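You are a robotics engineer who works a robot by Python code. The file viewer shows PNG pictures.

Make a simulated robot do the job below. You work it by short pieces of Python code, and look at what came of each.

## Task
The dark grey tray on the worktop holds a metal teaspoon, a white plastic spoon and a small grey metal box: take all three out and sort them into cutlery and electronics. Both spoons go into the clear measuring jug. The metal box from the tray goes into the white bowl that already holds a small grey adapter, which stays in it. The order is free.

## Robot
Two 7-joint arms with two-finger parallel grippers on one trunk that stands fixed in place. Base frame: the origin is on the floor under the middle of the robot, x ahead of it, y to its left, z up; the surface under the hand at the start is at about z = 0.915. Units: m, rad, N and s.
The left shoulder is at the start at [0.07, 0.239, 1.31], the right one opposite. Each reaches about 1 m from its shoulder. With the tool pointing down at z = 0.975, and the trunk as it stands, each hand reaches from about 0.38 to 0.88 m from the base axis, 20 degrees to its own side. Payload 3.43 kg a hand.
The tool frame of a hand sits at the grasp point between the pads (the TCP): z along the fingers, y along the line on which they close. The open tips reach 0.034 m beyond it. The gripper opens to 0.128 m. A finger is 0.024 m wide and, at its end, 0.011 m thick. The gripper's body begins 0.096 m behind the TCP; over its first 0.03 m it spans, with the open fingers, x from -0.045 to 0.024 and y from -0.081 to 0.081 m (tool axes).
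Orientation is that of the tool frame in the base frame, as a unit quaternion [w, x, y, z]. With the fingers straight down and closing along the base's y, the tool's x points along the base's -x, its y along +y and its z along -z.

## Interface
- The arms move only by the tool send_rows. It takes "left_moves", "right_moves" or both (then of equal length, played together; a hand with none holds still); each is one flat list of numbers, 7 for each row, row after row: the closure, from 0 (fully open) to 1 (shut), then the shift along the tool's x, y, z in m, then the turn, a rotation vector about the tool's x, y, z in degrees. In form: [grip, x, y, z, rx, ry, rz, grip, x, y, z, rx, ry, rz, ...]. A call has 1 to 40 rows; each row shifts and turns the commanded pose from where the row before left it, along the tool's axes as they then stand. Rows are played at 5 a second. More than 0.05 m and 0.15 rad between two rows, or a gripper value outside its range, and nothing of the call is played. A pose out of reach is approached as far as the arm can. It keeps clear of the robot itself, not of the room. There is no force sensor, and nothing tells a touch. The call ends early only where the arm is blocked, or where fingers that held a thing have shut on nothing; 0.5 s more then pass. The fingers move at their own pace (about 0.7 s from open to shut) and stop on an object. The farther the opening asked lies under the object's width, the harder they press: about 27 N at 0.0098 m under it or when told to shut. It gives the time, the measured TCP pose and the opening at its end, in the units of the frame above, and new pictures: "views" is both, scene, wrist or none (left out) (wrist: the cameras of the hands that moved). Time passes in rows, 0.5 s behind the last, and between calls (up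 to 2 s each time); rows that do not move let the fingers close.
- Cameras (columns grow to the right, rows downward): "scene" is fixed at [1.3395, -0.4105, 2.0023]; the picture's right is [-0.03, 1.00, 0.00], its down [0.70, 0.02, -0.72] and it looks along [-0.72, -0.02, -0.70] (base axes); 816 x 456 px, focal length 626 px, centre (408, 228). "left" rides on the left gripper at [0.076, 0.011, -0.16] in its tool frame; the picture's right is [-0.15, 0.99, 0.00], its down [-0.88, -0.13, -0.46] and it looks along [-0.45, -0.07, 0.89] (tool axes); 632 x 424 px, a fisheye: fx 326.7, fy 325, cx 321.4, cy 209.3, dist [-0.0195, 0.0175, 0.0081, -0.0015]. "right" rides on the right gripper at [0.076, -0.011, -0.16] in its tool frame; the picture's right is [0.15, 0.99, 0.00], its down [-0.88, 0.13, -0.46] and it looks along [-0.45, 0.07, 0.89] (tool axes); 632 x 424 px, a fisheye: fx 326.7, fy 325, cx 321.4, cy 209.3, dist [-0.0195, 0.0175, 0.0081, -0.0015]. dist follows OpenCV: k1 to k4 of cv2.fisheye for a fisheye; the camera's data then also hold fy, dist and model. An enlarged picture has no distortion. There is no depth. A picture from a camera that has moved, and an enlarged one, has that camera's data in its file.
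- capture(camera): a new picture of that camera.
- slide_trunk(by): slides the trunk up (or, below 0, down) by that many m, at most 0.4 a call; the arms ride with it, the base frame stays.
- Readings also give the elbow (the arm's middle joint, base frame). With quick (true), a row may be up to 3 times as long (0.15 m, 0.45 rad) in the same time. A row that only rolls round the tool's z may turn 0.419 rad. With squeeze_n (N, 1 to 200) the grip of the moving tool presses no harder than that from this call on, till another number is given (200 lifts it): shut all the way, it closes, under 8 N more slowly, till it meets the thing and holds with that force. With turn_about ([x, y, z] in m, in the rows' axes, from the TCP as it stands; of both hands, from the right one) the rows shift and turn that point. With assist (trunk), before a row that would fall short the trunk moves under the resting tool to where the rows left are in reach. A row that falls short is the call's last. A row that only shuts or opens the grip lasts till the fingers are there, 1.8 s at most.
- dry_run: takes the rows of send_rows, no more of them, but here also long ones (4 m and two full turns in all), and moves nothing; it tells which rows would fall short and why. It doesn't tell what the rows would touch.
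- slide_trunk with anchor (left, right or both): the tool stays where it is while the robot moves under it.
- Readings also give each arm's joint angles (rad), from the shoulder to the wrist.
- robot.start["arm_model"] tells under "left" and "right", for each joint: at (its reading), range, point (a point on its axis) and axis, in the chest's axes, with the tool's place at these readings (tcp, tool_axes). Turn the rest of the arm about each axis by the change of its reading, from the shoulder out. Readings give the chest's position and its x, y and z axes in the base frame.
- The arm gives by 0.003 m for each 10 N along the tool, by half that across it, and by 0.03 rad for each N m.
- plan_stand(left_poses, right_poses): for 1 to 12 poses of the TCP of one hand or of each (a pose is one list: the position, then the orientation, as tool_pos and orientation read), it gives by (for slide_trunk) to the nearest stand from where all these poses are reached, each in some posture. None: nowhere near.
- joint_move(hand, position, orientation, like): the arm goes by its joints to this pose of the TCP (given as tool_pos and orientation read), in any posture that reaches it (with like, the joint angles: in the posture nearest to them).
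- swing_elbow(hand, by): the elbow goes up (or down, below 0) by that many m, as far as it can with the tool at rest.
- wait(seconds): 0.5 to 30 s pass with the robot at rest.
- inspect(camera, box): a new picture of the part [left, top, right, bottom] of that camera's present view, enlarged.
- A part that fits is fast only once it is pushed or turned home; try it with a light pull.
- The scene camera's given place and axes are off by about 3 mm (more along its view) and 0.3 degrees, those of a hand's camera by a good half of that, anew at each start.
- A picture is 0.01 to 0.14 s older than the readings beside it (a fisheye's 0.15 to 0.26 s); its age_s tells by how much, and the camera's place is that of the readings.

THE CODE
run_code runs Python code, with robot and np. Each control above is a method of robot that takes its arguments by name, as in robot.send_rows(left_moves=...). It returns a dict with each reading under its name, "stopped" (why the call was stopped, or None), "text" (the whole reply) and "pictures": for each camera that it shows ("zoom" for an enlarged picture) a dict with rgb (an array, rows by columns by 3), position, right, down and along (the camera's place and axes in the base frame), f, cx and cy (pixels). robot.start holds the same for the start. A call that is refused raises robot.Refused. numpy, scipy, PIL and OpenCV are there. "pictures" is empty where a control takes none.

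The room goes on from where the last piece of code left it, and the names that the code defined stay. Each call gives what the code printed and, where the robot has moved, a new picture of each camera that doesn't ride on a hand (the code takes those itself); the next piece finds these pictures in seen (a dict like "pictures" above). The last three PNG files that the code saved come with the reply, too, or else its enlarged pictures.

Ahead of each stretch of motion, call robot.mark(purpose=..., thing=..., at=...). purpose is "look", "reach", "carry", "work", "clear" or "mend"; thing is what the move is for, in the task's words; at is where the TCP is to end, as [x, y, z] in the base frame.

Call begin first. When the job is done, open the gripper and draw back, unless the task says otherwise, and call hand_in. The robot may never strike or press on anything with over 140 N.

Request:
begin()

```text
The code runs in /workdir/runs/start0.
time_s: 0.0
left_tool_pos: [0.6105, -0.1107, 1.2723]
left_orientation: [0.0, 0.0, 1.0, 0.001]
left_gripper_width: 0.1282
left_joint angles: [1.848, -0.028, -1.428, 1.204, 1.785, -1.791, 1.276]
left_elbow: [0.4814, 0.1926, 1.4304]
right_tool_pos: [0.1756, -0.5545, 1.3278]
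right_orientation: [-0.002, 0.0, 1.0, 0.001]
right_gripper_width: 0.128
right_joint angles: [2.142, 0.124, 1.052, 2.19, 0.871, 1.553, 0.681]
right_elbow: [0.4161, -0.3199, 1.5519]
trunk travel left (down, up): [-0.79, 0.15]
chest position: [0.0059, -0.0013, 1.3092]
chest axes: [[1.0, 0.0, -0.0039], [0.0, 1.0, 0.0016], [0.0039, -0.0016, 1.0]]
at 0 s; pictures: scene
```

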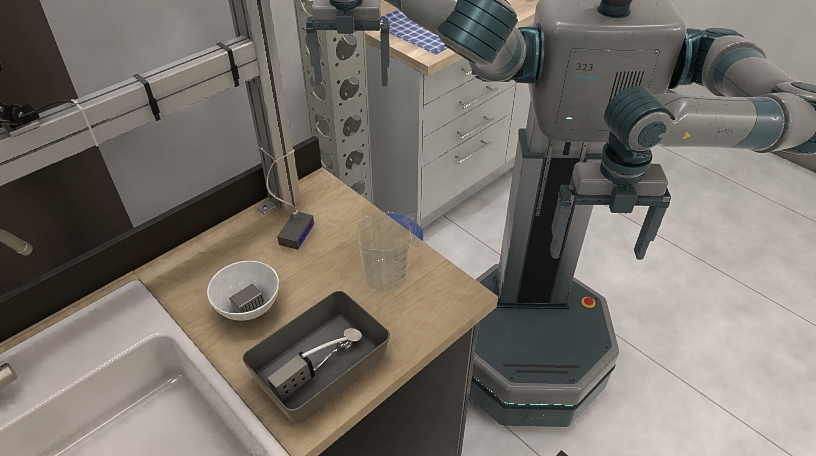

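```python
print(robot.start.keys())
for k,v in robot.start.items():
    if k not in('pictures',): print(k, v)
from PIL import Image
p=robot.start['pictures']['scene']
print({k:v for k,v in p.items() if k!='rgb'})
r=robot.inspect(camera='scene',box=[230,280,400,430]); z1=r['pictures']['zoom']; print(r['text']); print({k:v for k,v in z1.items() if k!='rgb'}, z1['rgb'].shape)
Image.fromarray(z1['rgb']).save('z1.png')
for c in ['left','right']:
    r=robot.capture(camera=c); Image.fromarray(r['pictures'][c]['rgb']).save(c+'.png'); print({k:v for k,v in r['pictures'][c].items() if k!='rgb'})
    globals()['p0'+c]=r['pictures'][c]
```

```text
dict_keys(['stopped', 'text', 'time_s', 'left_tool_pos', 'left_orientation', 'left_gripper_width', 'left_joint angles', 'left_elbow', 'right_tool_pos', 'right_orientation', 'right_gripper_width', 'right_joint angles', 'right_elbow', 'trunk travel left (down, up)', 'chest position', 'chest axes', 'pictures', 'arm_model'])
stopped None
text time_s: 0.0
left_tool_pos: [0.6105, -0.1107, 1.2723]
left_orientation: [0.0, 0.0, 1.0, 0.001]
left_gripper_width: 0.1282
left_joint angles: [1.848, -0.028, -1.428, 1.204, 1.785, -1.791, 1.276]
left_elbow: [0.4814, 0.1926, 1.4304]
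right_tool_pos: [0.1756, -0.5545, 1.3278]
right_orientation: [-0.002, 0.0, 1.0, 0.001]
right_gripper_width: 0.128
right_joint angles: [2.142, 0.124, 1.052, 2.19, 0.871, 1.553, 0.681]
right_elbow: [0.4161, -0.3199, 1.5519]
trunk travel left (down, up): [-0.79, 0.15]
chest position: [0.0059, -0.0013, 1.3092]
chest axes: [[1.0, 0.0, -0.0039], [0.0, 1.0, 0.0016], [0.0039, -0.0016, 1.0]]
time_s 0.0
left_tool_pos [0.6105, -0.1107, 1.2723]
left_orientation [0.0, 0.0, 1.0, 0.001]
left_gripper_width 0.1282
left_joint angles [1.848, -0.028, -1.428, 1.204, 1.785, -1.791, 1.276]
left_elbow [0.4814, 0.1926, 1.4304]
right_tool_pos [0.1756, -0.5545, 1.3278]
right_orientation [-0.002, 0.0, 1.0, 0.001]
right_gripper_width 0.128
right_joint angles [2.142, 0.124, 1.052, 2.19, 0.871, 1.553, 0.681]
right_elbow [0.4161, -0.3199, 1.5519]
trunk travel left (down, up) [-0.79, 0.15]
chest position [0.0059, -0.0013, 1.3092]
chest axes [[1.0, 0.0, -0.0039], [0.0, 1.0, 0.0016], [0.0039, -0.0016, 1.0]]
arm_model {'left': {'at': [1.84865, -0.02723, -1.42838, 1.20428, 1.7853, -1.79018, 1.27618], 'range': [[-1.15192, 2.96706], [-0.40143, 2.56563], [-2.56563, 2.56563], [0.03491, 2.51327], [-2.86234, 2.86234], [-2.00713, 2.00713], [-3.00197, 3.00197]], 'point': [[0.0649, 0.1654, 0.0004], [0.0649, 0.2415, 0.0002], [0.1883, 0.2381, 0.036], [0.4741, 0.1977, 0.1236], [0.5346, 0.108, 0.1544], [0.5994, -0.1056, 0.205], [0.5997, -0.1057, 0.15]], 'axis': [[0.0, -1.0, 0.0016], [-0.2781, 0.0015, 0.9606], [-0.9602, 0.0268, -0.278], [0.2716, -0.1433, -0.9517], [-0.283, 0.9332, -0.2213], [-0.9566, -0.2914, -0.0054], [-0.0063, 0.002, 1.0]], 'slides': [False, False, False, False, False, False, False], 'tcp': [0.6009, -0.1061, -0.031], 'tool_axes': [[-1.0, -0.001, -0.0063], [-0.001, 1.0, -0.002], [0.0063, -0.002, -1.0]]},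 'right': {'at': [2.14222, 0.12444, 1.05208, 2.19004, 0.87144, 1.55352, 0.68138], 'range': [[-1.15192, 2.96706], [-0.40143, 2.56563], [-2.56563, 2.56563], [0.03491, 2.51327], [-2.86234, 2.86234], [-2.00713, 2.00713], [-3.00197, 3.00197]], 'point': [[0.0649, -0.1612, 0.0009], [0.0649, -0.2374, 0.001], [0.1719, -0.2532, 0.0704], [0.4097, -0.3183, 0.2441], [0.3414, -0.4057, 0.2629], [0.1637, -0.5499, 0.258], [0.1641, -0.55, 0.203]], 'axis': [[0.0, -1.0, 0.0016], [0.5442, -0.0013, -0.839], [0.8325, -0.1233, 0.5402], [0.4209, -0.4932, -0.7613], [-0.7765, -0.6297, -0.0214], [0.6298, -0.7768, 0.0059], [0.0069, -0.002, -1.0]], 'slides': [False, False, False, False, False, False, False], 'tcp': [0.1653, -0.5503, 0.022], 'tool_axes': [[-1.0, 0.0, -0.0069], [0.0, 1.0, -0.002], [0.0069, -0.002, -1.0]]}}
{'position': array([ 1.3395, -0.4105,  2.0023]), 'right': array([-0.027 ,  0.9996,  0.    ]), 'down': array([ 0.6974,  0.0188, -0.7164]), 'along': array([-0.7162, -0.0193, -0.6977]), 'f': 626.4, 'cx': 408.0, 'cy': 228.0, 'age_s': 0.023}
3.04 times; it has an f, cx and cy of its own
{'position': array([ 1.3395, -0.4105,  2.0023]), 'right': array([-0.027 ,  0.9996,  0.    ]), 'down': array([ 0.6974,  0.0188, -0.7164]), 'along': array([-0.7162, -0.0193, -0.6977]), 'f': 1904.3, 'cx': 690.7, 'cy': -158.1, 'age_s': 0.023} (456, 816, 3)
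{'position': array([ 0.5368, -0.0995,  1.4332]), 'right': array([1.452e-01, 9.894e-01, 7.000e-04]), 'down': array([ 0.8817, -0.1296,  0.4537]), 'along': array([ 0.449 , -0.0652, -0.8911]), 'f': 326.7, 'cx': 321.4, 'cy': 209.3, 'fy': 325.0, 'dist': array([-0.0195,  0.0175,  0.0081, -0.0015]), 'model': 'fisheye', 'age_s': 0.245}
{'position': array([ 0.101 , -0.5663,  1.4887]), 'right': array([-0.1459,  0.9893,  0.0018]), 'down': array([0.8806, 0.129 , 0.456 ]), 'along': array([ 0.4508,  0.0682, -0.89  ]), 'f': 326.7, 'cx': 321.4, 'cy': 209.3, 'fy': 325.0, 'dist': array([-0.0195,  0.0175,  0.0081, -0.0015]), 'model': 'fisheye', 'age_s': 0.198}
at 0 s; pictures: z1.png, left.png, right.png
```

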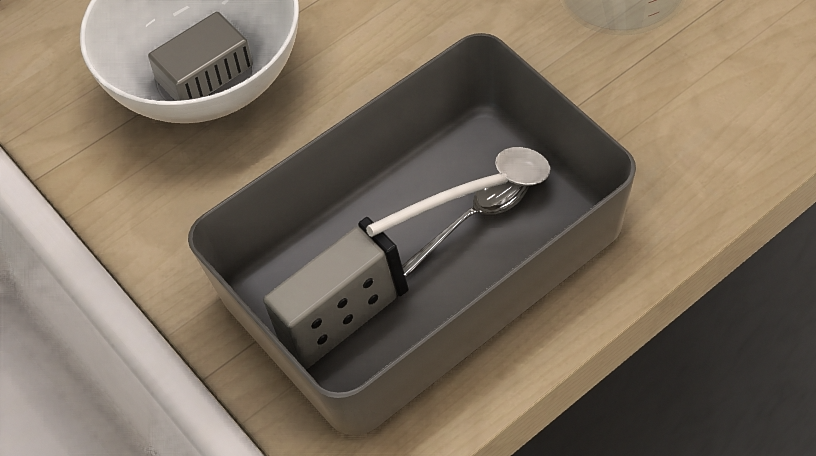

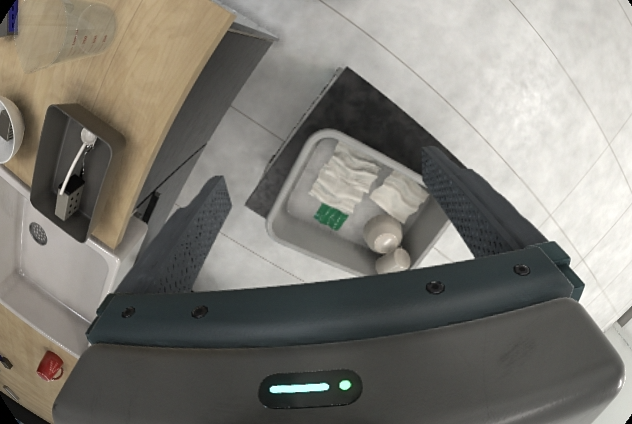

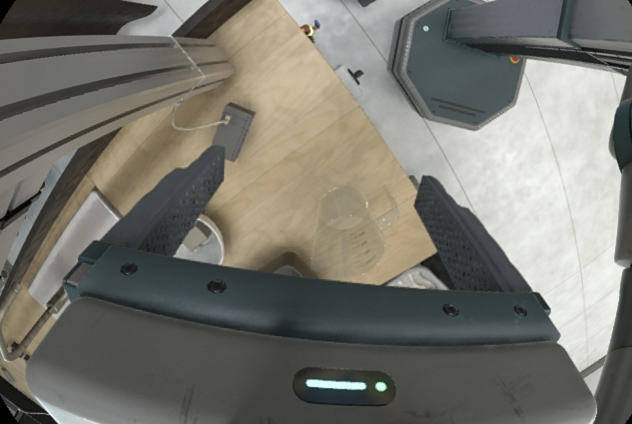

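```python
import cv2
def zoom(cam,box,name):
    r=robot.inspect(camera=cam,box=box); z=r['pictures']['zoom']; Image.fromarray(z['rgb']).save(name+'.png'); print(name,r['text'],z['rgb'].shape,{k:v for k,v in z.items() if k!='rgb'}); return z
za=zoom('scene',[260,320,380,400],'za')
zb=zoom('left',[20,95,140,245],'zb')
zc=zoom('scene',[340,195,450,305],'zc')
```

```text
za 5.70 times; it has an f, cx and cy of its own (456, 816, 3) {'position': array([ 1.3395, -0.4105,  2.0023]), 'right': array([-0.027 ,  0.9996,  0.    ]), 'down': array([ 0.6974,  0.0188, -0.7164]), 'along': array([-0.7162, -0.0193, -0.6977]), 'f': 3570.6, 'cx': 909.6, 'cy': -524.4, 'age_s': 0.023}
zb 2.49 times; it has an f, cx and cy of its own (632, 632, 3) {'position': array([ 0.5368, -0.0995,  1.4332]), 'right': array([1.452e-01, 9.894e-01, 7.000e-04]), 'down': array([ 0.8817, -0.1296,  0.4537]), 'along': array([ 0.449 , -0.0652, -0.8911]), 'f': 812.1, 'cx': 1140.5, 'cy': 469.0, 'age_s': 0.245}
zc 4.15 times; it has an f, cx and cy of its own (456, 816, 3) {'position': array([ 1.3395, -0.4105,  2.0023]), 'right': array([-0.027 ,  0.9996,  0.    ]), 'down': array([ 0.6974,  0.0188, -0.7164]), 'along': array([-0.7162, -0.0193, -0.6977]), 'f': 2596.8, 'cx': 461.9, 'cy': 136.8, 'age_s': 0.023}
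at 0 s; pictures: za.png, zb.png, zc.png
```

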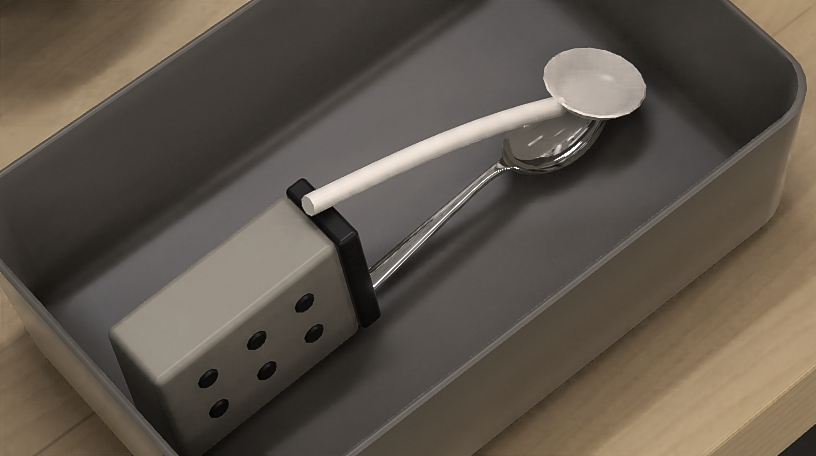

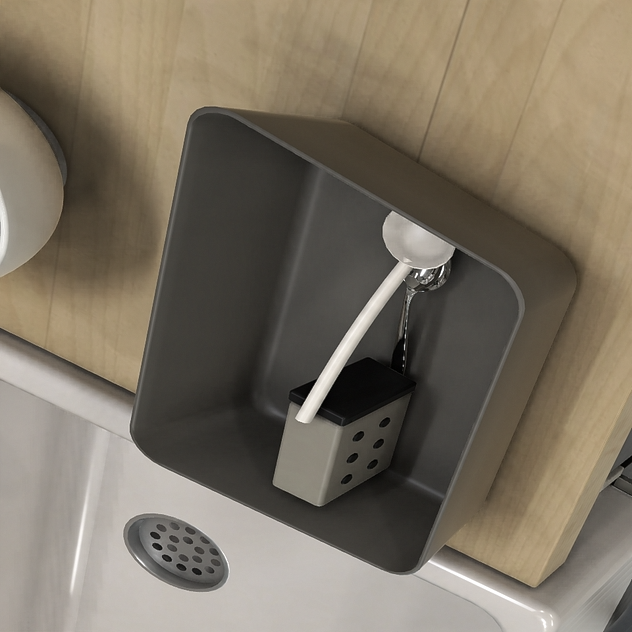

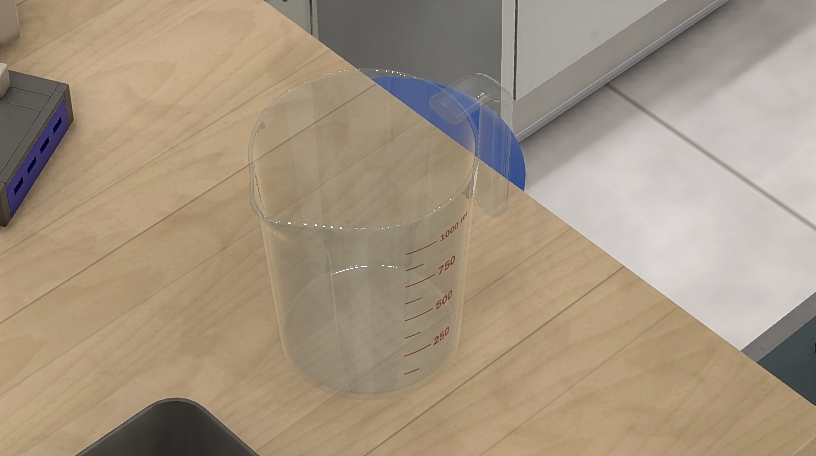

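```python
def ray(p,u,v):
    if p.get('model')=='fisheye':
        K=np.array([[p['f'],0,p['cx']],[0,p['fy'],p['cy']],[0,0,1]])
        x,y=cv2.fisheye.undistortPoints(np.array([[[u,v]]],float),K,np.array(p['dist'],float))[0,0]
    else:
        x=(u-p['cx'])/p['f']; y=(v-p['cy'])/p['f']
    d=np.array(p['along'])+x*np.array(p['right'])+y*np.array(p['down'])
    return np.array(p['position'],float), d/np.linalg.norm(d)
def onz(p,u,v,z):
    o,d=ray(p,u,v); return o+d*(z-o[2])/d[2]
def tri(*obs):
    A=np.zeros((3,3));b=np.zeros(3);R=[]
    for p,u,v in obs:
        o,d=ray(p,u,v);M=np.eye(3)-np.outer(d,d);A+=M;b+=M@o;R.append((o,M))
    x=np.linalg.solve(A,b)
    return x,[round(float(np.linalg.norm(M@(x-o))),4) for o,M in R]
def proj(p,X):
    d=np.array(X,float)-p['position']; x,y,z=d@p['right'],d@p['down'],d@p['along']
    if p.get('model')=='fisheye':
        r=np.hypot(x,y); th=np.arctan2(r,z); k=p['dist']; td=th*(1+k[0]*th**2+k[1]*th**4+k[2]*th**6+k[3]*th**8)
        return np.array([p['cx']+p['f']*td*x/r,p['cy']+p['fy']*td*y/r])
    return np.array([p['cx']+p['f']*x/z,p['cy']+p['f']*y/z])
np.set_printoptions(precision=4,suppress=True)
pts={'wh_end':((309,205),(304,417)),'wh_neck':((558,104),(404,266)),'t_neck':((503,166),(410,289)),
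'h1':((304,303),(359,436)),'h2':((314,333),(384,422)),'h3':((257,340),(352,458)),'h4':((266,370),(378,443)),'h5':((208,378),(347,479)),'h6':((219,408),(372,464)),
'boxtop_far_near':((160,385),(321,505)),'boxtop_far_far':((110,329),(273,484)),'wbowl':((595,83),(420,235))}
for k,(a,b) in pts.items(): print(k,*tri((za,*a),(zb,*b)))
for k,(a,b) in {'c1':((483,34),(203,108)),'c2':((634,165),(520,295)),'c3':((335,398),(410,573)),'c4':((189,238),(133,440))}.items(): print(k,*tri((z1,*a),(zb,*b)))
sc=robot.start['pictures']['scene']
print('corner',*tri((sc,497,296),(p0left,236,13)), onz(sc,497,296,.915))
zd=zoom('scene',[195,245,295,335],'zd')
ze=zoom('right',[290,165,420,295],'ze')
zf=zoom('left',[0,0,130,100],'zf')
```

```text
wh_end [ 0.6544 -0.6303  0.9821] [0.003, 0.003]
wh_neck [ 0.5826 -0.5558  0.9433] [0.0027, 0.0027]
t_neck [ 0.5982 -0.5752  0.9267] [0.0026, 0.0026]
h1 [ 0.6779 -0.631   0.9587] [0.0033, 0.0033]
h2 [ 0.6769 -0.6302  0.939 ] [0.003, 0.003]
h3 [ 0.6921 -0.6449  0.9582] [0.003, 0.003]
h4 [ 0.691  -0.6446  0.9376] [0.0031, 0.0031]
h5 [ 0.7064 -0.6591  0.9568] [0.0033, 0.0033]
h6 [ 0.7054 -0.6584  0.9369] [0.0031, 0.0031]
boxtop_far_near [ 0.7171 -0.6715  0.97  ] [0.003, 0.003]
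boxtop_far_far [ 0.6977 -0.6913  0.9714] [0.0031, 0.0031]
wbowl [ 0.5673 -0.5441  0.935 ] [0.003, 0.003]
c1 [ 0.4897 -0.5768  0.9816] [0.0022, 0.0022]
c2 [ 0.6021 -0.4642  0.9847] [0.0046, 0.0046]
c3 [ 0.7704 -0.6336  0.9792] [0.004, 0.004]
c4 [ 0.6562 -0.7481  0.9761] [0.0003, 0.0003]
corner [ 0.4345 -0.2277  0.9058] [0.0083, 0.0083] [ 0.4361 -0.2356  0.915 ]
zd 5.07 times; it has an f, cx and cy of its own (456, 816, 3) {'position': array([ 1.3395, -0.4105,  2.0023]), 'right': array([-0.027 ,  0.9996,  0.    ]), 'down': array([ 0.6974,  0.0188, -0.7164]), 'along': array([-0.7162, -0.0193, -0.6977]), 'f': 3173.9, 'cx': 1233.9, 'cy': -86.1, 'age_s': 0.023}
ze 4.59 times; it has an f, cx and cy of its own (632, 632, 3) {'position': array([ 0.101 , -0.5663,  1.4887]), 'right': array([-0.1459,  0.9893,  0.0018]), 'down': array([0.8806, 0.129 , 0.456 ]), 'along': array([ 0.4508,  0.0682, -0.89  ]), 'f': 1500.1, 'cx': 149.9, 'cy': 212.3, 'age_s': 0.198}
zf 1.11 times; it has an f, cx and cy of its own (632, 632, 3) {'position': array([ 0.5368, -0.0995,  1.4332]), 'right': array([0.1452, 0.9894, 0.0007]), 'down': array([ 0.8817, -0.1296,  0.4537]), 'along': array([ 0.449 , -0.0652, -0.8911]), 'f': 362.5, 'cx': 777.3, 'cy': 777.3, 'age_s': 0.245}
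at 0 s; pictures: zd.png, ze.png, zf.png
```

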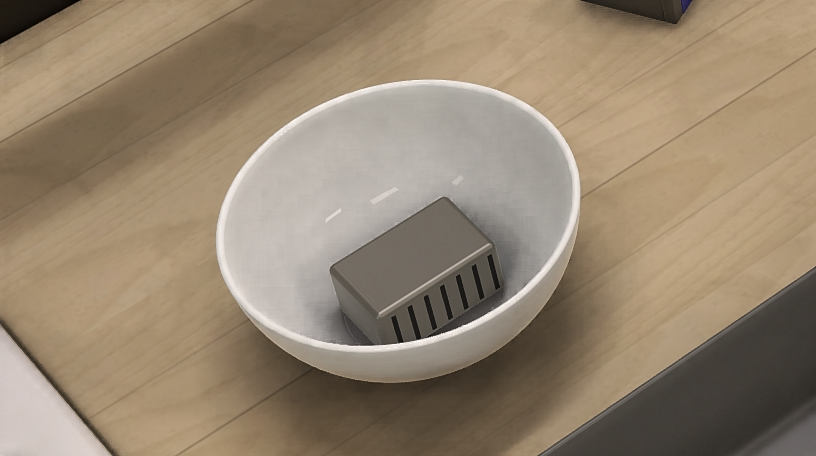

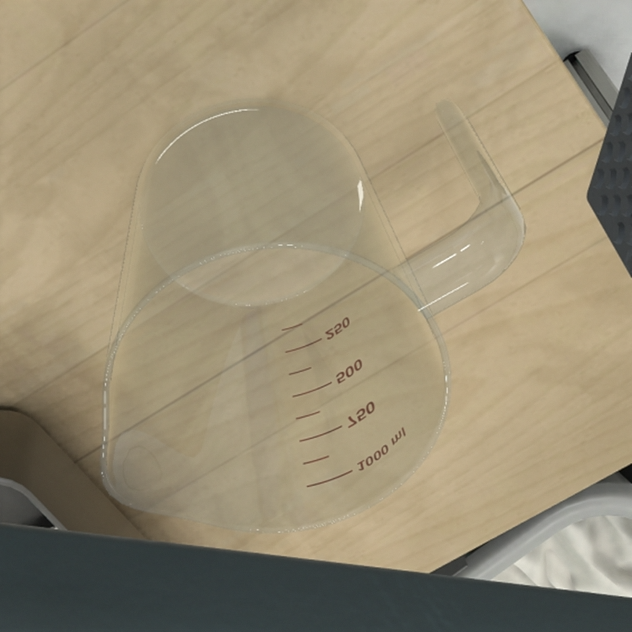

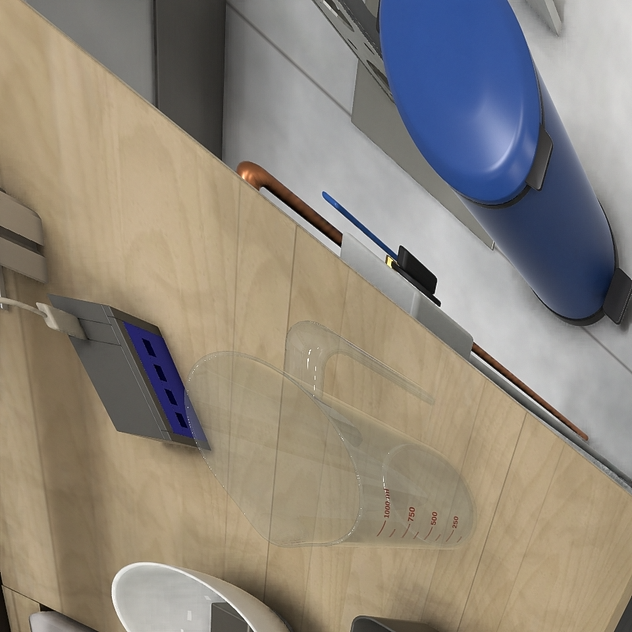

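```python
from scipy.optimize import least_squares
def fitcircle(obs,x0,fixz=None):
    def res(x):
        z=x[3] if fixz is None else fixz
        return [np.linalg.norm(onz(p,u,v,z)[:2]-x[:2])-x[2] for p,u,v in obs]
    s=least_squares(res,x0); return s.x,np.abs(s.fun).max()
rim=[(zc,*a) for a in [(362,69),(410,76),(310,78),(275,103),(476,145),(462,195),(420,221),(370,229),(450,98)]]+[(ze,*a) for a in [(285,244),(200,262),(145,303),(390,272),(440,340),(449,385),(425,462),(350,519),(280,531)]]
print('jug rim',fitcircle(rim,[.39,-.49,.055,1.06]))
bot=[(zc,*a) for a in [(370,399),(320,389),(420,389),(452,360),(287,360)]]+[(ze,*a) for a in [(250,99),(190,116),(310,113),(355,155),(150,160)]]
print('jug bot',fitcircle(bot,[.39,-.49,.045,.915]))
print('spout',tri((zc,262,220),(ze,110,497)))
print('1000',tri((zc,406,254),(ze,307,486)),tri((zc,404,356),(ze,285,352)))
brim=[(zd,*a) for a in [(430,80),(350,92),(280,129),(232,184),(217,240),(240,302),(300,342),(365,351),(450,335),(530,283),(570,230),(580,185),(555,125),(500,90)]]
for z in(.97,.975,.98,.985):print('bowl',fitcircle(brim,[.49,-.76,.07,z],z))
zg=zoom('scene',[530,130,700,270],'zg')
zh=zoom('right',[165,195,245,275],'zh')
zi=zoom('left',[0,85,50,175],'zi')
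```

```text
jug rim (array([ 0.3821, -0.4833,  0.0592,  1.0615]), np.float64(0.004886245867351931))
jug bot (array([ 0.3828, -0.4836,  0.0513,  0.9212]), np.float64(0.004603924835758506))
spout (array([ 0.4338, -0.5332,  1.0591]), [0.0025, 0.0025])
1000 (array([ 0.4347, -0.4602,  1.0377]), [0.0032, 0.0032]) (array([ 0.4298, -0.4626,  0.9531]), [0.0033, 0.0033])
bowl (array([ 0.4694, -0.7895,  0.0756,  0.97  ]), np.float64(0.0014167018317026575))
bowl (array([ 0.4736, -0.7876,  0.0752,  0.975 ]), np.float64(0.0014098888571665857))
bowl (array([ 0.4778, -0.7858,  0.0748,  0.98  ]), np.float64(0.0014029857550204028))
bowl (array([ 0.482 , -0.7839,  0.0745,  0.985 ]), np.float64(0.0013961402531938727))
zg 3.26 times; it has an f, cx and cy of its own (456, 816, 3) {'position': array([ 1.3395, -0.4105,  2.0023]), 'right': array([-0.027 ,  0.9996,  0.    ]), 'down': array([ 0.6974,  0.0188, -0.7164]), 'along': array([-0.7162, -0.0193, -0.6977]), 'f': 2040.4, 'cx': -266.2, 'cy': 319.2, 'age_s': 0.023}
zh 6.65 times; it has an f, cx and cy of its own (632, 632, 3) {'position': array([ 0.101 , -0.5663,  1.4887]), 'right': array([-0.1459,  0.9893,  0.0018]), 'down': array([0.8806, 0.129 , 0.456 ]), 'along': array([ 0.4508,  0.0682, -0.89  ]), 'f': 2173.0, 'cx': 1150.3, 'cy': 125.0, 'age_s': 0.198}
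zi 3.81 times; it has an f, cx and cy of its own (632, 632, 3) {'position': array([ 0.5368, -0.0995,  1.4332]), 'right': array([0.1452, 0.9894, 0.0007]), 'down': array([ 0.8817, -0.1296,  0.4537]), 'along': array([ 0.449 , -0.0652, -0.8911]), 'f': 1245.2, 'cx': 2008.7, 'cy': 793.7, 'age_s': 0.245}
at 0 s; pictures: zg.png, zh.png, zi.png
```

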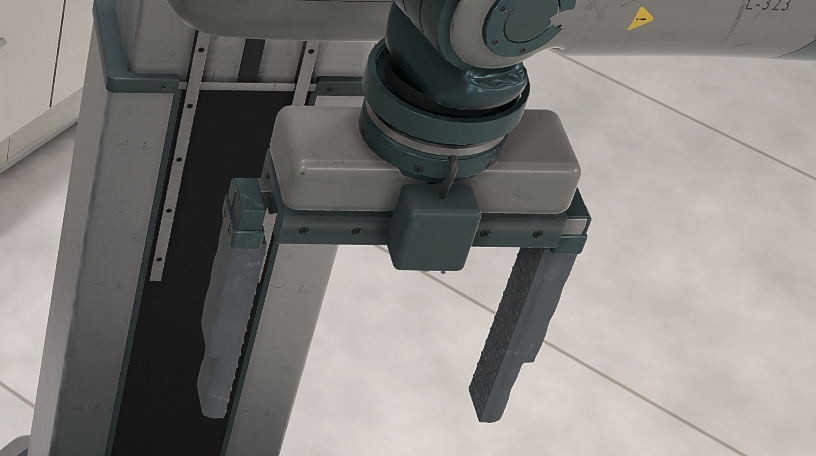

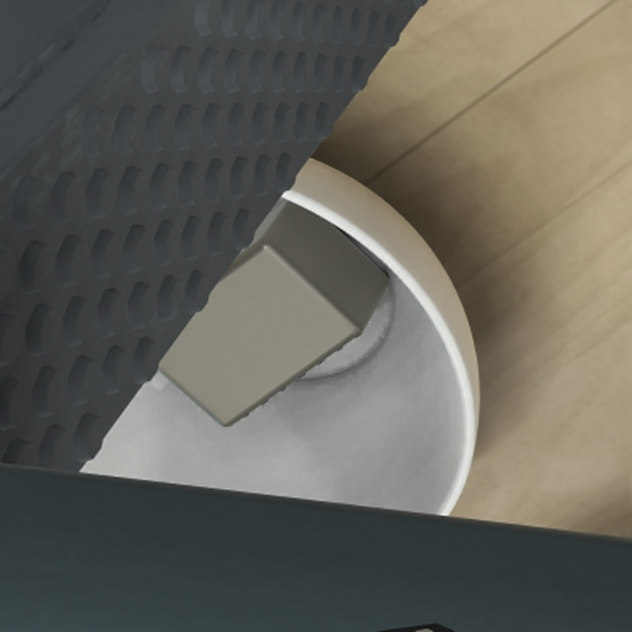

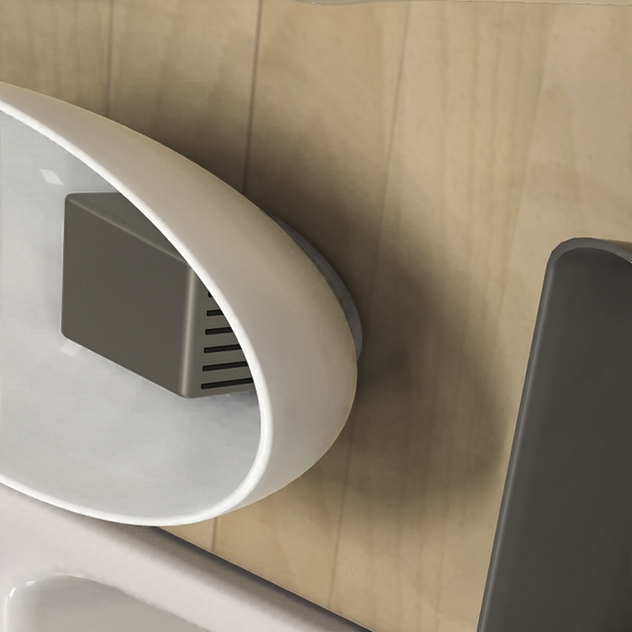

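```python
ad={'A':[(zd,444,197),(zh,266,243),(zi,66,196)],'B':[(zd,494,245),(zh,360,330)],'C':[(zd,378,317),(zh,226,426),(zi,186,397)],'D':[(zd,331,267),(zi,62,335)]}
for k,o in ad.items():
    print(k,*tri(*o))
    if len(o)==3:
        X,_=tri(*o[1:]); print('  hands only',X,_, (proj(zd,X)-np.array(o[0][1:]))/zd['f'])
brim2=[(zh,*a) for a in [(290,196),(380,255),(440,330),(468,420),(445,512)]]+[(zi,*a) for a in [(5,108),(100,175),(200,275),(255,375),(264,440),(230,500),(150,524),(60,510)]]
print(fitcircle(brim+brim2,[.48,-.78,.075,.98]))
print(fitcircle(brim2,[.48,-.78,.075,.98]))
# frame
for n,(u,v) in {'post foot a':(290,210),'post foot b':(299,205),'back edge1':(322,168),'back edge2':(135,272),'front':(292,455)}.items(): print(n,onz(sc,u,v,.915))
zj=zoom('scene',[0,0,400,230],'zj')
zk=zoom('right',[0,0,280,280],'zk')
```

```text
A [ 0.4485 -0.7736  0.9507] [0.0046, 0.0037, 0.0014]
  hands only [ 0.4489 -0.7706  0.9505] [0.0011, 0.0011] [0.0052 0.0019]
B [ 0.4737 -0.7472  0.9515] [0.0037, 0.0037]
C [ 0.515  -0.7878  0.9502] [0.0048, 0.0034, 0.0017]
  hands only [ 0.5156 -0.785   0.9496] [0.0009, 0.0009] [0.0053 0.0025]
D [ 0.4881 -0.8172  0.9496] [0.0026, 0.0026]
(array([ 0.4798, -0.7833,  0.0759,  0.981 ]), np.float64(0.004969710332200991))
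(array([ 0.482 , -0.7789,  0.0748,  0.9819]), np.float64(0.0014064115978422581))
post foot a [ 0.1654 -0.7447  0.915 ]
post foot b [ 0.1458 -0.7246  0.915 ]
back edge1 [-0.0074 -0.6842  0.915 ]
back edge2 [ 0.3868 -1.0699  0.915 ]
front [ 0.8188 -0.6349  0.915 ]
zj 1.98 times; it has an f, cx and cy of its own (456, 816, 3) {'position': array([ 1.3395, -0.4105,  2.0023]), 'right': array([-0.027 ,  0.9996,  0.    ]), 'down': array([ 0.6974,  0.0188, -0.7164]), 'along': array([-0.7162, -0.0193, -0.6977]), 'f': 1242.0, 'cx': 808.9, 'cy': 452.0, 'age_s': 0.023}
zk 0.78 times; it has an f, cx and cy of its own (632, 632, 3) {'position': array([ 0.101 , -0.5663,  1.4887]), 'right': array([-0.1459,  0.9893,  0.0018]), 'down': array([0.8806, 0.129 , 0.456 ]), 'along': array([ 0.4508,  0.0682, -0.89  ]), 'f': 254.6, 'cx': 545.7, 'cy': 545.7, 'age_s': 0.198}
at 0 s; pictures: zj.png, zk.png
```

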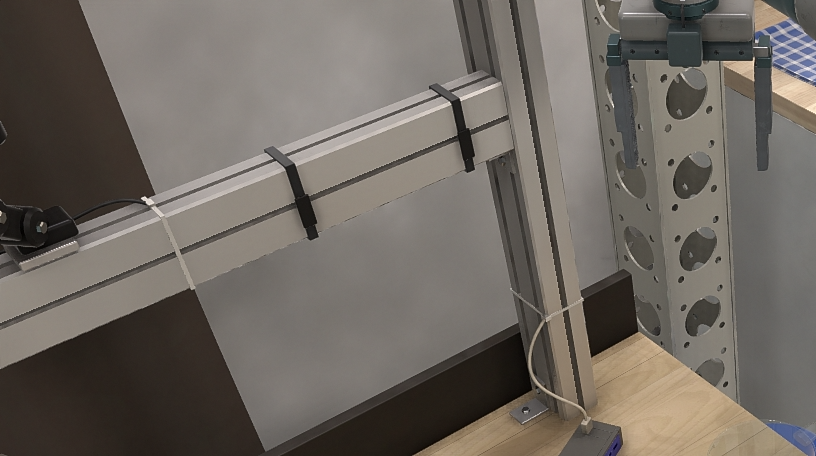

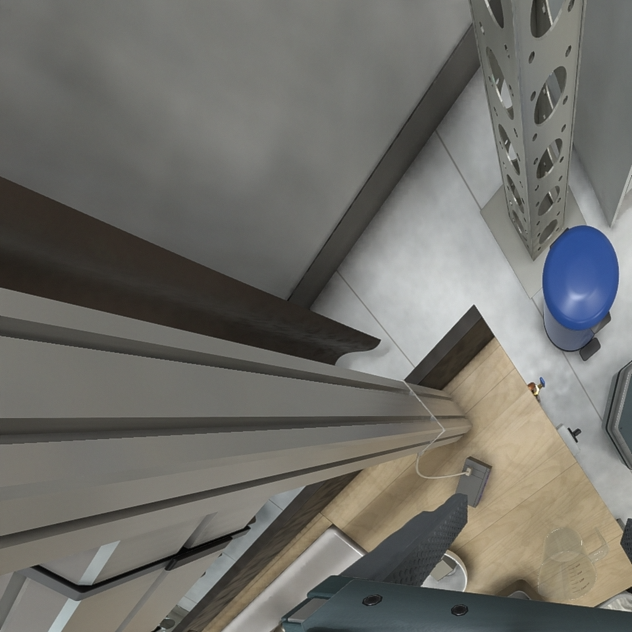

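```python
from scipy.spatial.transform import Rotation as Rot, Slerp
def fixscene(p):
    if p.get('fixed'): return p
    r,d,a=[np.array(p[k],float) for k in('right','down','along')]
    w=d*0.0052-r*0.002
    R=Rot.from_rotvec(w).as_matrix()
    p['right'],p['down'],p['along']=R@r,R@d,R@a; p['fixed']=True; return p
for p in(za,zc,zd,z1,sc,zg,zj): fixscene(p)
A_=np.array([1,-1,0])/2**.5; B_=np.array([1,1,0])/2**.5; Z_=np.array([0,0,1.])
W=np.array([A_,B_,Z_]).T
ab=lambda X: W.T@np.array(X)
xy=lambda a,b,z: W@np.array([a,b,z])
for k,o in ad.items(): X,e=tri(*o); print(k,ab(X),e)
for k,(a,b) in pts.items(): X,e=tri((za,*a),(zb,*b)); print(k,ab(X),e)
for k,(a,b) in {'cap1':((288,191),(290,392)),'cap2':((356,233),(343,420)),'cap3':((379,316),(416,381))}.items(): X,e=tri((za,*a),(zb,*b)); print(k,ab(X),e)
print('tray rim',[ab(onz(z1,u,v,.981)) for u,v in [(330,125),(565,95),(480,300),(260,325)]])
x,e=fitcircle(rim,[.39,-.49,.055,1.06]);print('rim',x,e,ab([x[0],x[1],x[3]]))
x,e=fitcircle(bot,[.39,-.49,.055,.92]);print('bot',x,e,ab([x[0],x[1],x[3]]))
x,e=fitcircle(brim+brim2,[.48,-.78,.075,.98]);print('bowl',x,e,ab([x[0],x[1],x[3]]))
print('spout',ab(tri((zc,262,220),(ze,110,497))[0]))
def Rtool(yaw=0,pitch=0,roll=0):
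    # yaw about z from the worktop axis a; pitch>0: fingers point back toward the robot (-a); roll>0: fingers point to +b
    R0=np.array([-A_,B_,-Z_]).T
    return Rot.from_euler('z',yaw,degrees=True).as_matrix()@R0@Rot.from_euler('y',pitch,degrees=True).as_matrix()@Rot.from_euler('x',-roll,degrees=True).as_matrix()
def quat(R): q=Rot.from_matrix(R).as_quat(); return [q[3],q[0],q[1],q[2]]
def mat(q): return Rot.from_quat([q[1],q[2],q[3],q[0]]).as_matrix()
print(ab(Rtool(0,20,0)[:,2]),ab(Rtool(0,0,20)[:,2]))
for pit in(10,15,20,25,30,35):
    R=Rtool(0,pit)
    for nm,g in(('white',xy(.875,.02,.974)),('tea',xy(.89,.02,.92))):
        P=g-R[:,2]*0.025
        r=robot.plan_stand(right_poses=[[float(v) for v in list(P)+quat(R)]]); print(pit,nm,r['text'])
```

```text
A [ 0.8621 -0.2273  0.9506] [0.0002, 0.0011, 0.0012]
B [ 0.8613 -0.1906  0.9496] [0.0002, 0.0002]
C [ 0.9191 -0.1905  0.9501] [0.0003, 0.0009, 0.001]
D [ 0.9191 -0.2259  0.9522] [0.0001, 0.0001]
wh_end [0.9054 0.0213 0.9836] [0.0003, 0.0003]
wh_neck [0.8023 0.0237 0.9453] [0.0003, 0.0003]
t_neck [0.827  0.0209 0.9288] [0.0004, 0.0004]
h1 [0.9226 0.0373 0.9601] [0.0004, 0.0004]
h2 [0.9213 0.0371 0.9406] [0.0001, 0.0001]
h3 [0.9424 0.0374 0.9596] [0.0002, 0.0002]
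h4 [0.9414 0.0369 0.9391] [0.0003, 0.0003]
h5 [0.9625 0.0374 0.9582] [0.0005, 0.0005]
h6 [0.9613 0.0373 0.9383] [0.0002, 0.0002]
boxtop_far_near [0.9788 0.0362 0.9712] [0.0002, 0.0002]
boxtop_far_far [0.979  0.0086 0.9727] [0.0004, 0.0004]
wbowl [0.7833 0.0212 0.9371] [0.0, 0.0]
cap1 [0.9035 0.0044 0.9726] [0.0002, 0.0002]
cap2 [0.8989 0.0376 0.9781] [0.0001, 0.0001]
cap3 [0.8951 0.0361 0.9216] [0.0001, 0.0001]
tray rim [array([ 0.8737, -0.0663,  0.981 ]), array([0.7438, 0.0223, 0.981 ]), array([0.886 , 0.1064, 0.981 ]), array([0.9941, 0.0278, 0.981 ])]
rim [ 0.3832 -0.4797  0.0594  1.058 ] 0.001613477552350584 [ 0.6102 -0.0682  1.058 ]
bot [ 0.3829 -0.4795  0.0497  0.9142] 0.0007980414738736341 [ 0.6098 -0.0683  0.9142]
bowl [ 0.4826 -0.7774  0.0742  0.9822] 0.0015600789978608143 [ 0.8909 -0.2084  0.9822]
spout [ 0.6824 -0.0668  1.0566]
[-0.342   0.     -0.9397] [-0.      0.342  -0.9397]
10 white by: 0.0
10 tea by: None
15 white by: None
15 tea by: None
20 white by: None
20 tea by: None
25 white by: None
25 tea by: None
30 white by: None
30 tea by: None
35 white by: None
35 tea by: None
at 0 s; pictures: scene
```

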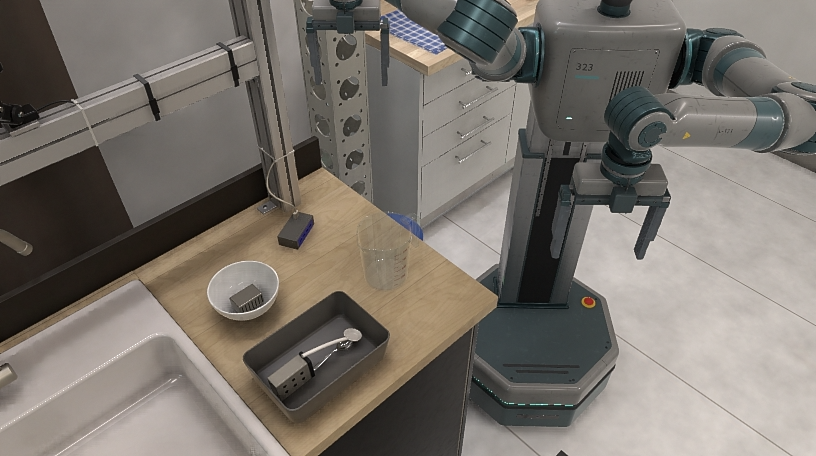

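```python
from scipy.interpolate import CubicSpline, PchipInterpolator
state=dict(robot.start)
def cur(): return np.array(state['right_tool_pos'],float), mat(state['right_orientation'])
def clos(w): return float(np.clip(1-w/0.128,0,1))
def rows_from(poses,start=None):
    P,R=start or cur(); out=[]
    for Q,S,g in poses:
        out.append([float(g)]+[float(v) for v in R.T@(Q-P)]+[float(v) for v in Rot.from_matrix(R.T@S).as_rotvec(degrees=True)]); P,R=Q,S
    return out
flat=lambda rows:[v for r in rows for v in r]
def dry(poses): return robot.dry_run(right_moves=flat(rows_from(poses)))
def tcp(g,R,d): return np.array(g)-R[:,2]*d
J=xy(.610,-.0682,0)
Rw=Rtool(0,5); gw=xy(.875,.022,.976)
for yaw in(0,-30,-45,-60):
  for pit in(-32,-52):
    Rj=Rtool(yaw,pit); h=Rot.from_euler('z',yaw,degrees=True).apply(A_)
    gj=J+h*.025+Z_*1.015
    r=dry([(tcp(gw+Z_*.07,Rw,.022),Rw,.7),(tcp(gw,Rw,.022),Rw,.7),(tcp(gw+Z_*.12,Rw,.022),Rw,.7),(tcp(gj+Z_*.16,Rj,.022),Rj,.7),(tcp(gj,Rj,.022),Rj,.7)])
    print(yaw,pit,r['text'])
```

```text
0 -32 right hand would fall short: row 4, 5 (row 4: joint 2, 4 at its end (1 is at the shoulder); short by 0.012 m and 0.035 rad; the last pose is in reach with the trunk moved by 0.1 m; with assist the robot looks for a place from which the rows are in reach)
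0 -52 right hand would fall short: row 4, 5 (row 4: joint 2, 4 at its end (1 is at the shoulder); short by 0.059 m and 0.209 rad; the last pose is in reach with the trunk moved by 0.1 m; with assist the robot looks for a place from which the rows are in reach)
-30 -32 right hand would fall short: row 5 (row 5: the arm would meet the robot's body; short by 0.068 m and 0.0 rad; another posture of the arm reaches the last pose; with assist the robot looks for a place from which the rows are in reach)
-30 -52 right hand would fall short: row 4, 5 (row 4: the arm would meet the robot's body; short by 0.094 m and 0.367 rad; the last pose is in reach with the trunk moved by 0.05 m; with assist the robot looks for a place from which the rows are in reach)
-45 -32 right hand would fall short: row 5 (row 5: the arm would meet the robot's body; short by 0.06 m and 0.0 rad; another posture of the arm reaches the last pose; with assist the robot looks for a place from which the rows are in reach)
-45 -52 right hand would fall short: row 4, 5 (row 4: the arm would meet the robot's body; short by 0.105 m and 0.454 rad; another posture of the arm reaches the last pose; with assist the robot looks for a place from which the rows are in reach)
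-60 -32 right hand would fall short: row 4, 5 (row 4: joint 7 at its end (1 is at the shoulder); short by 0.037 m and 0.157 rad; another posture of the arm reaches the last pose; with assist the robot looks for a place from which the rows are in reach)
-60 -52 right hand would fall short: row 4, 5 (row 4: the arm would meet the robot's body; short by 0.082 m and 0.401 rad; another posture of the arm reaches the last pose; with assist the robot looks for a place from which the rows are in reach)
at 0 s; pictures: scene
```

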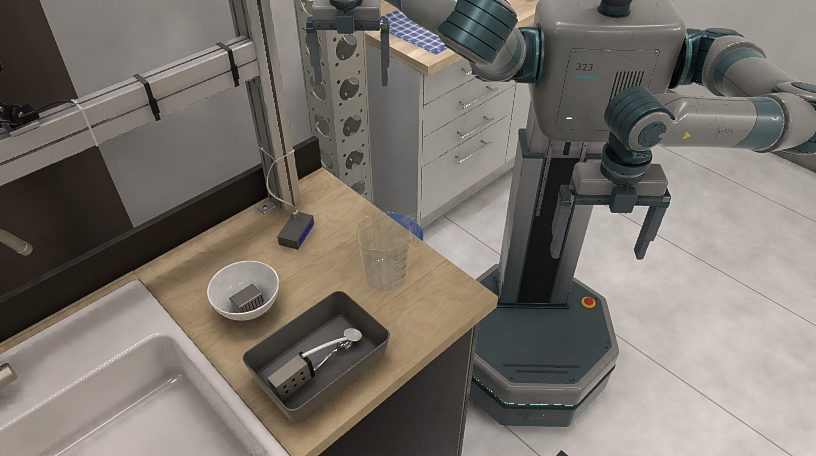

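```python
M=robot.start['arm_model']['right']
def fk(q,st=None):
    st=st or state
    C=np.array(st['chest axes']).T; c=np.array(st['chest position'])
    T=np.eye(4); P=[]
    for i in range(7):
        p=np.array(M['point'][i]); P.append(c+C@(T[:3,:3]@p+T[:3,3]))
        R=Rot.from_rotvec(np.array(M['axis'][i])*(q[i]-M['at'][i])).as_matrix()
        E=np.eye(4);E[:3,:3]=R;E[:3,3]=p-R@p; T=T@E
    return c+C@(T[:3,:3]@np.array(M['tcp'])+T[:3,3]), C@T[:3,:3]@np.array(M['tool_axes']).T, np.array(P)
print(fk(state['right_joint angles']))
for yaw in(20,40,60,80,100,130,160,180):
  for pit in(-32,-52):
    Rj=Rtool(yaw,pit); h=Rot.from_euler('z',yaw,degrees=True).apply(A_)
    gj=J+h*.025+Z_*1.015
    Rm=Rtool(yaw/2,pit/2)
    r=dry([(tcp(gw+Z_*.07,Rw,.022),Rw,.7),(tcp(gw,Rw,.022),Rw,.7),(tcp(gw+Z_*.12,Rw,.022),Rw,.7),(tcp((gw+gj)/2+Z_*.16,Rm,.022),Rm,.7),(tcp(gj+Z_*.16,Rj,.022),Rj,.7),(tcp(gj,Rj,.022),Rj,.7)])
    print(yaw,pit,ab(gj-Rj[:,2]*.26),r['text'])
print(r)
```

```text
(array([ 0.1712, -0.5516,  1.3298]), array([[-1.    , -0.0008,  0.0021],
       [-0.0007,  1.    , -0.0007],
       [-0.0021, -0.0007, -1.    ]]), array([[ 0.0708, -0.1625,  1.3096],
       [ 0.0708, -0.2387,  1.3096],
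       [ 0.1781, -0.2546,  1.3785],
       [ 0.4166, -0.3198,  1.5511],
       [ 0.3484, -0.4073,  1.5701],
       [ 0.1708, -0.5515,  1.5658],
       [ 0.1709, -0.5515,  1.5108]]))
20 -32 [ 0.504  -0.1068  1.2355] right hand would fall short: row 5, 6 (row 5: joint 4 at its end (1 is at the shoulder); short by 0.011 m and 0.017 rad; the last pose is in reach with the trunk moved by 0.05 m; with assist the robot looks for a place from which the rows are in reach)
20 -52 [ 0.441  -0.1297  1.1751] right hand would fall short: row 5, 6 (row 5: joint 4 at its end (1 is at the shoulder); short by 0.061 m and 0.209 rad; the last pose is in reach with the trunk moved by 0.1 m; with assist the robot looks for a place from which the rows are in reach)
40 -32 [ 0.5236 -0.1407  1.2355] right hand would fall short: row 6 (row 6: joint 4 at its end (1 is at the shoulder); short by 0.119 m and 0.0 rad; another posture of the arm reaches the last pose; with assist the robot looks for a place from which the rows are in reach)
40 -52 [ 0.4722 -0.1838  1.1751] right hand would fall short: row 5, 6 (row 5: joint 4 at its end (1 is at the shoulder); short by 0.047 m and 0.192 rad; the last pose is in reach with the trunk moved by 0.05 m; with assist the robot looks for a place from which the rows are in reach)
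60 -32 [ 0.5536 -0.1659  1.2355] every row is in reach
60 -52 [ 0.5201 -0.224   1.1751] every row is in reach
80 -32 [ 0.5904 -0.1793  1.2355] every row is in reach
80 -52 [ 0.5788 -0.2453  1.1751] every row is in reach
100 -32 [ 0.6296 -0.1793  1.2355] every row is in reach
100 -52 [ 0.6412 -0.2453  1.1751] every row is in reach
130 -32 [ 0.6825 -0.1546  1.2355] every row is in reach
130 -52 [ 0.7256 -0.206   1.1751] every row is in reach
160 -32 [ 0.716  -0.1068  1.2355] every row is in reach
160 -52 [ 0.779  -0.1297  1.1751] every row is in reach
180 -32 [ 0.7228 -0.0682  1.2355] every row is in reach
180 -52 [ 0.7899 -0.0682  1.1751] every row is in reach
{'stopped': None, 'text': 'every row is in reach', 'every row is in reach': '', 'pictures': {}}
at 0 s; pictures: scene
```

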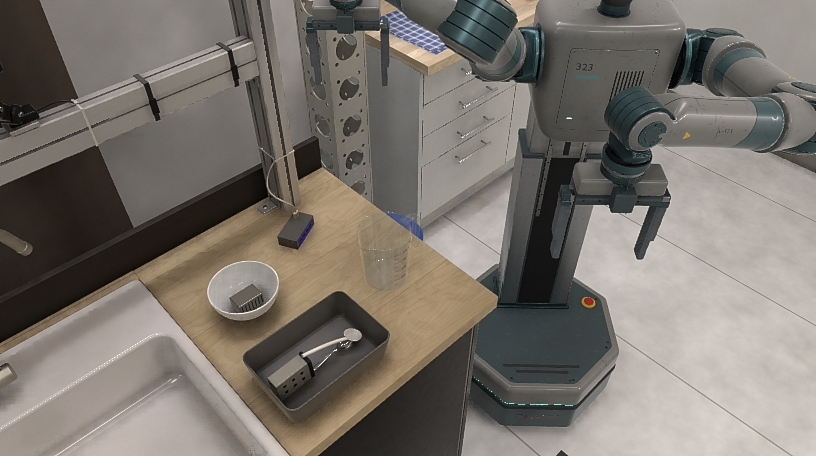

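```python
def lerp(p,q,t):
    R=p[1]@Rot.from_rotvec(Rot.from_matrix(p[1].T@q[1]).as_rotvec()*t).as_matrix()
    return (p[0]+(q[0]-p[0])*t,R,p[2]+(q[2]-p[2])*t)
LR=0.30
def dist(p,q): return max(np.linalg.norm(q[0]-p[0]),LR*Rot.from_matrix(p[1].T@q[1]).magnitude())
grip=0.0
def path(wps,v=0.036,acc=0.010,dec=0.006,blend=0.05,start=None):
    P=[start or (*cur(),grip)]+[(np.array(a,float),b,c) for a,b,c in wps]
    bl=blend if np.ndim(blend) else [blend]*(len(P)-2)
    D=[P[0]]
    for i in range(1,len(P)-1):
        a=lerp(P[i],P[i-1],min(.5,bl[i-1]/dist(P[i],P[i-1]))); b=lerp(P[i],P[i+1],min(.5,bl[i-1]/dist(P[i],P[i+1])))
        s=D[-1]; D+=[lerp(s,a,t) for t in np.linspace(0,1,15)[1:]]
        D+=[lerp(lerp(a,P[i],t),lerp(P[i],b,t),t) for t in np.linspace(0,1,20)[1:]]
    s=D[-1]; D+=[lerp(s,P[-1],t) for t in np.linspace(0,1,15)[1:]]
    S=np.r_[0,np.cumsum([dist(D[i],D[i+1])+1e-9 for i in range(len(D)-1)])]; L=S[-1]
    ss=np.linspace(0,L,4001); m=(ss[1:]+ss[:-1])/2
    vv=np.minimum(v,np.minimum(np.sqrt(2*acc*m),np.sqrt(2*dec*(L-m)))); T=np.r_[0,np.cumsum(np.diff(ss)/vv)]
    n=int(np.ceil(T[-1])); out=[]
    for k in range(1,n+1):
        s=np.interp(T[-1]*k/n,T,ss); i=min(np.searchsorted(S,s,side='right')-1,len(D)-2)
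        out.append(lerp(D[i],D[i+1],(s-S[i])/(S[i+1]-S[i])))
    return out
def play(poses,views=None,**kw):
    global grip
    if views: kw['views']=views
    r=robot.send_rows(right_moves=flat(rows_from(poses)),**kw); state.update(r); grip=poses[-1][2]
    P,R=cur()
    print('rows',len(poses),'stopped',r['stopped'],'ab',ab(P),'err',ab(P-poses[-1][0]),'rot err',Rot.from_matrix(poses[-1][1].T@R).as_rotvec(degrees=True),'w',r['right_gripper_width'],'elbow',ab(r['right_elbow']),r['right_joint angles'],'t',r['time_s'])
    return r
def mark(p,t,at): robot.mark(purpose=p,thing=t,at=[float(v) for v in at])
Pg=tcp(gw,Rw,.022)
ps=path([(Pg+Z_*.065,Rw,clos(.04))])
print(len(ps),dry(ps)['text'])
mark('reach','white plastic spoon',Pg)
r=play(ps,views='wrist'); w1=r['pictures']['right']; Image.fromarray(w1['rgb']).save('w1.png')
u,v=proj(w1,gw); print(u,v)
w1z=zoom('right',[int(u-90),int(v-110),int(u+90),int(v+70)],'w1z')
```

```text
20 every row is in reach
rows 20 stopped None ab [0.8764 0.0231 1.0653] err [-0.0005  0.0011  0.0024] rot err [-0.033  -0.0183 -0.2911] w 0.041 elbow [0.5684 0.1295 1.3048] [1.557, 0.094, 1.56, 1.117, 1.559, 1.651, 2.709] t 5.3
320.60721017353876 160.36726957289565
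w1z 3.12 times; it has an f, cx and cy of its own (632, 632, 3) {'position': array([ 0.5826, -0.5692,  1.2317]), 'right': array([0.592 , 0.8058, 0.0151]), 'down': array([ 0.7427, -0.5528,  0.3779]), 'along': array([ 0.3129, -0.2126, -0.9257]), 'f': 1018.4, 'cx': 321.0, 'cy': 563.8, 'age_s': 0.19}
at 5 s; pictures: scene, w1.png, w1z.png
```

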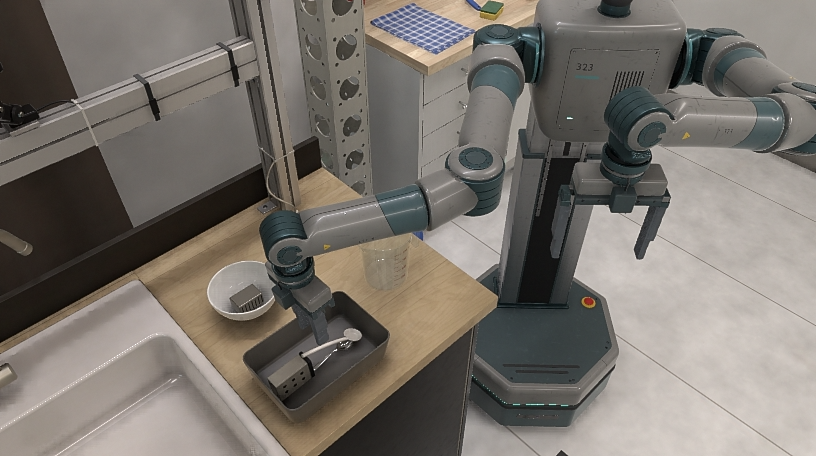

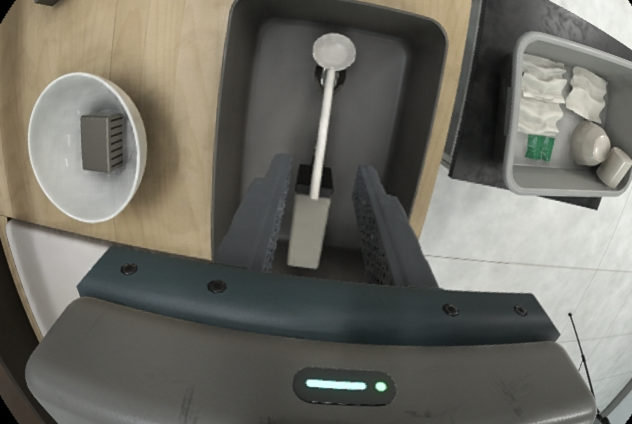

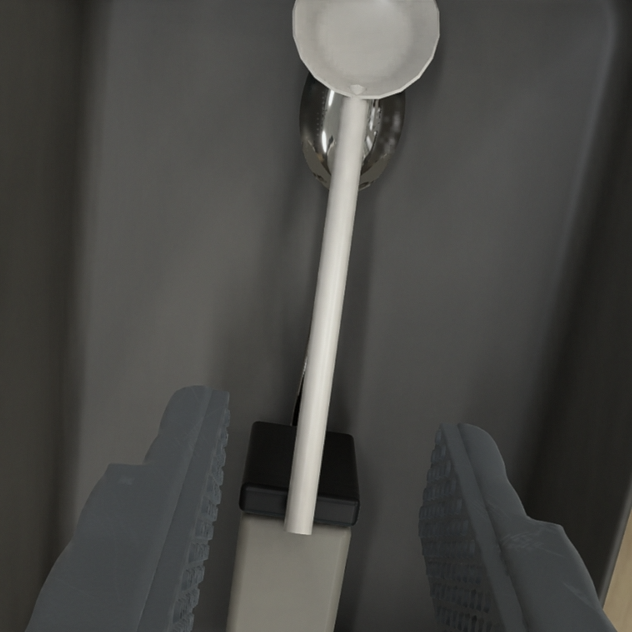

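```python
print('end',*(lambda X,e:(ab(X),e))(*tri((za,309,205),(zb,304,417),(w1z,298,532))))
print('neck',*(lambda X,e:(ab(X),e))(*tri((za,558,104),(zb,404,266),(w1z,356,98))))
def onb(p,u,v,b):
    o,d=ray(p,u,v); return o+d*(b-o@B_)/(d@B_)
for uv,z in [((298,532),.9836),((315,400),.978),((336,240),.963),((356,98),.945)]: print(ab(onz(w1z,*uv,z)))
for uv in [(309,205),(350,184),(400,161),(450,140),(500,122),(558,106),(595,83),(632,62)]: print('za',ab(onb(za,*uv,.0222)))
P,R=cur()
for s in(-1,1): print(proj(w1z,P+R@[.012,s*.0205,.034]))
print('bowl',[ab(onz(w1,*uv,.937)) for uv in[(336,33),(313,50),(356,52)]])
Rj=Rtool(60,-32); h=Rot.from_euler('z',60,degrees=True).apply(A_); gj=J+h*.022+Z_*1.018
print(dry([(Pg,Rw,.7),(Pg+Z_*.1,Rw,1),(tcp(gj+Z_*.17,Rj,.022),Rj,1),(tcp(gj,Rj,.022),Rj,1)])['text'])
w1b=zoom('right',[20,62,160,232],'w1b')
```

```text
end [0.9057 0.0213 0.9837] [0.0003, 0.0004, 0.0004]
neck [0.8017 0.0223 0.9442] [0.0009, 0.0014, 0.0018]
[0.9061 0.0212 0.9836]
[0.8723 0.0207 0.978 ]
[0.8345 0.0205 0.963 ]
[0.8007 0.0208 0.945 ]
za [0.906  0.0222 0.9855]
za [0.8894 0.0222 0.981 ]
za [0.8688 0.0222 0.9741]
za [0.8478 0.0222 0.9659]
za [0.8265 0.0222 0.9559]
za [0.8012 0.0222 0.9411]
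za [0.784  0.0222 0.9387]
za [0.7666 0.0222 0.9351]
[234.9717 396.7326]
[438.3478 425.6057]
bowl [array([0.7656, 0.0194, 0.937 ]), array([0.7844, 0.0019, 0.937 ]), array([0.7799, 0.0395, 0.937 ])]
every row is in reach
w1b 2.09 times; it has an f, cx and cy of its own (632, 632, 3) {'position': array([ 0.5826, -0.5692,  1.2317]), 'right': array([0.592 , 0.8058, 0.0151]), 'down': array([ 0.7427, -0.5528,  0.3779]), 'along': array([ 0.3129, -0.2126, -0.9257]), 'f': 683.7, 'cx': 1002.3, 'cy': 527.8, 'age_s': 0.19}
at 5 s; pictures: scene, w1b.png
```

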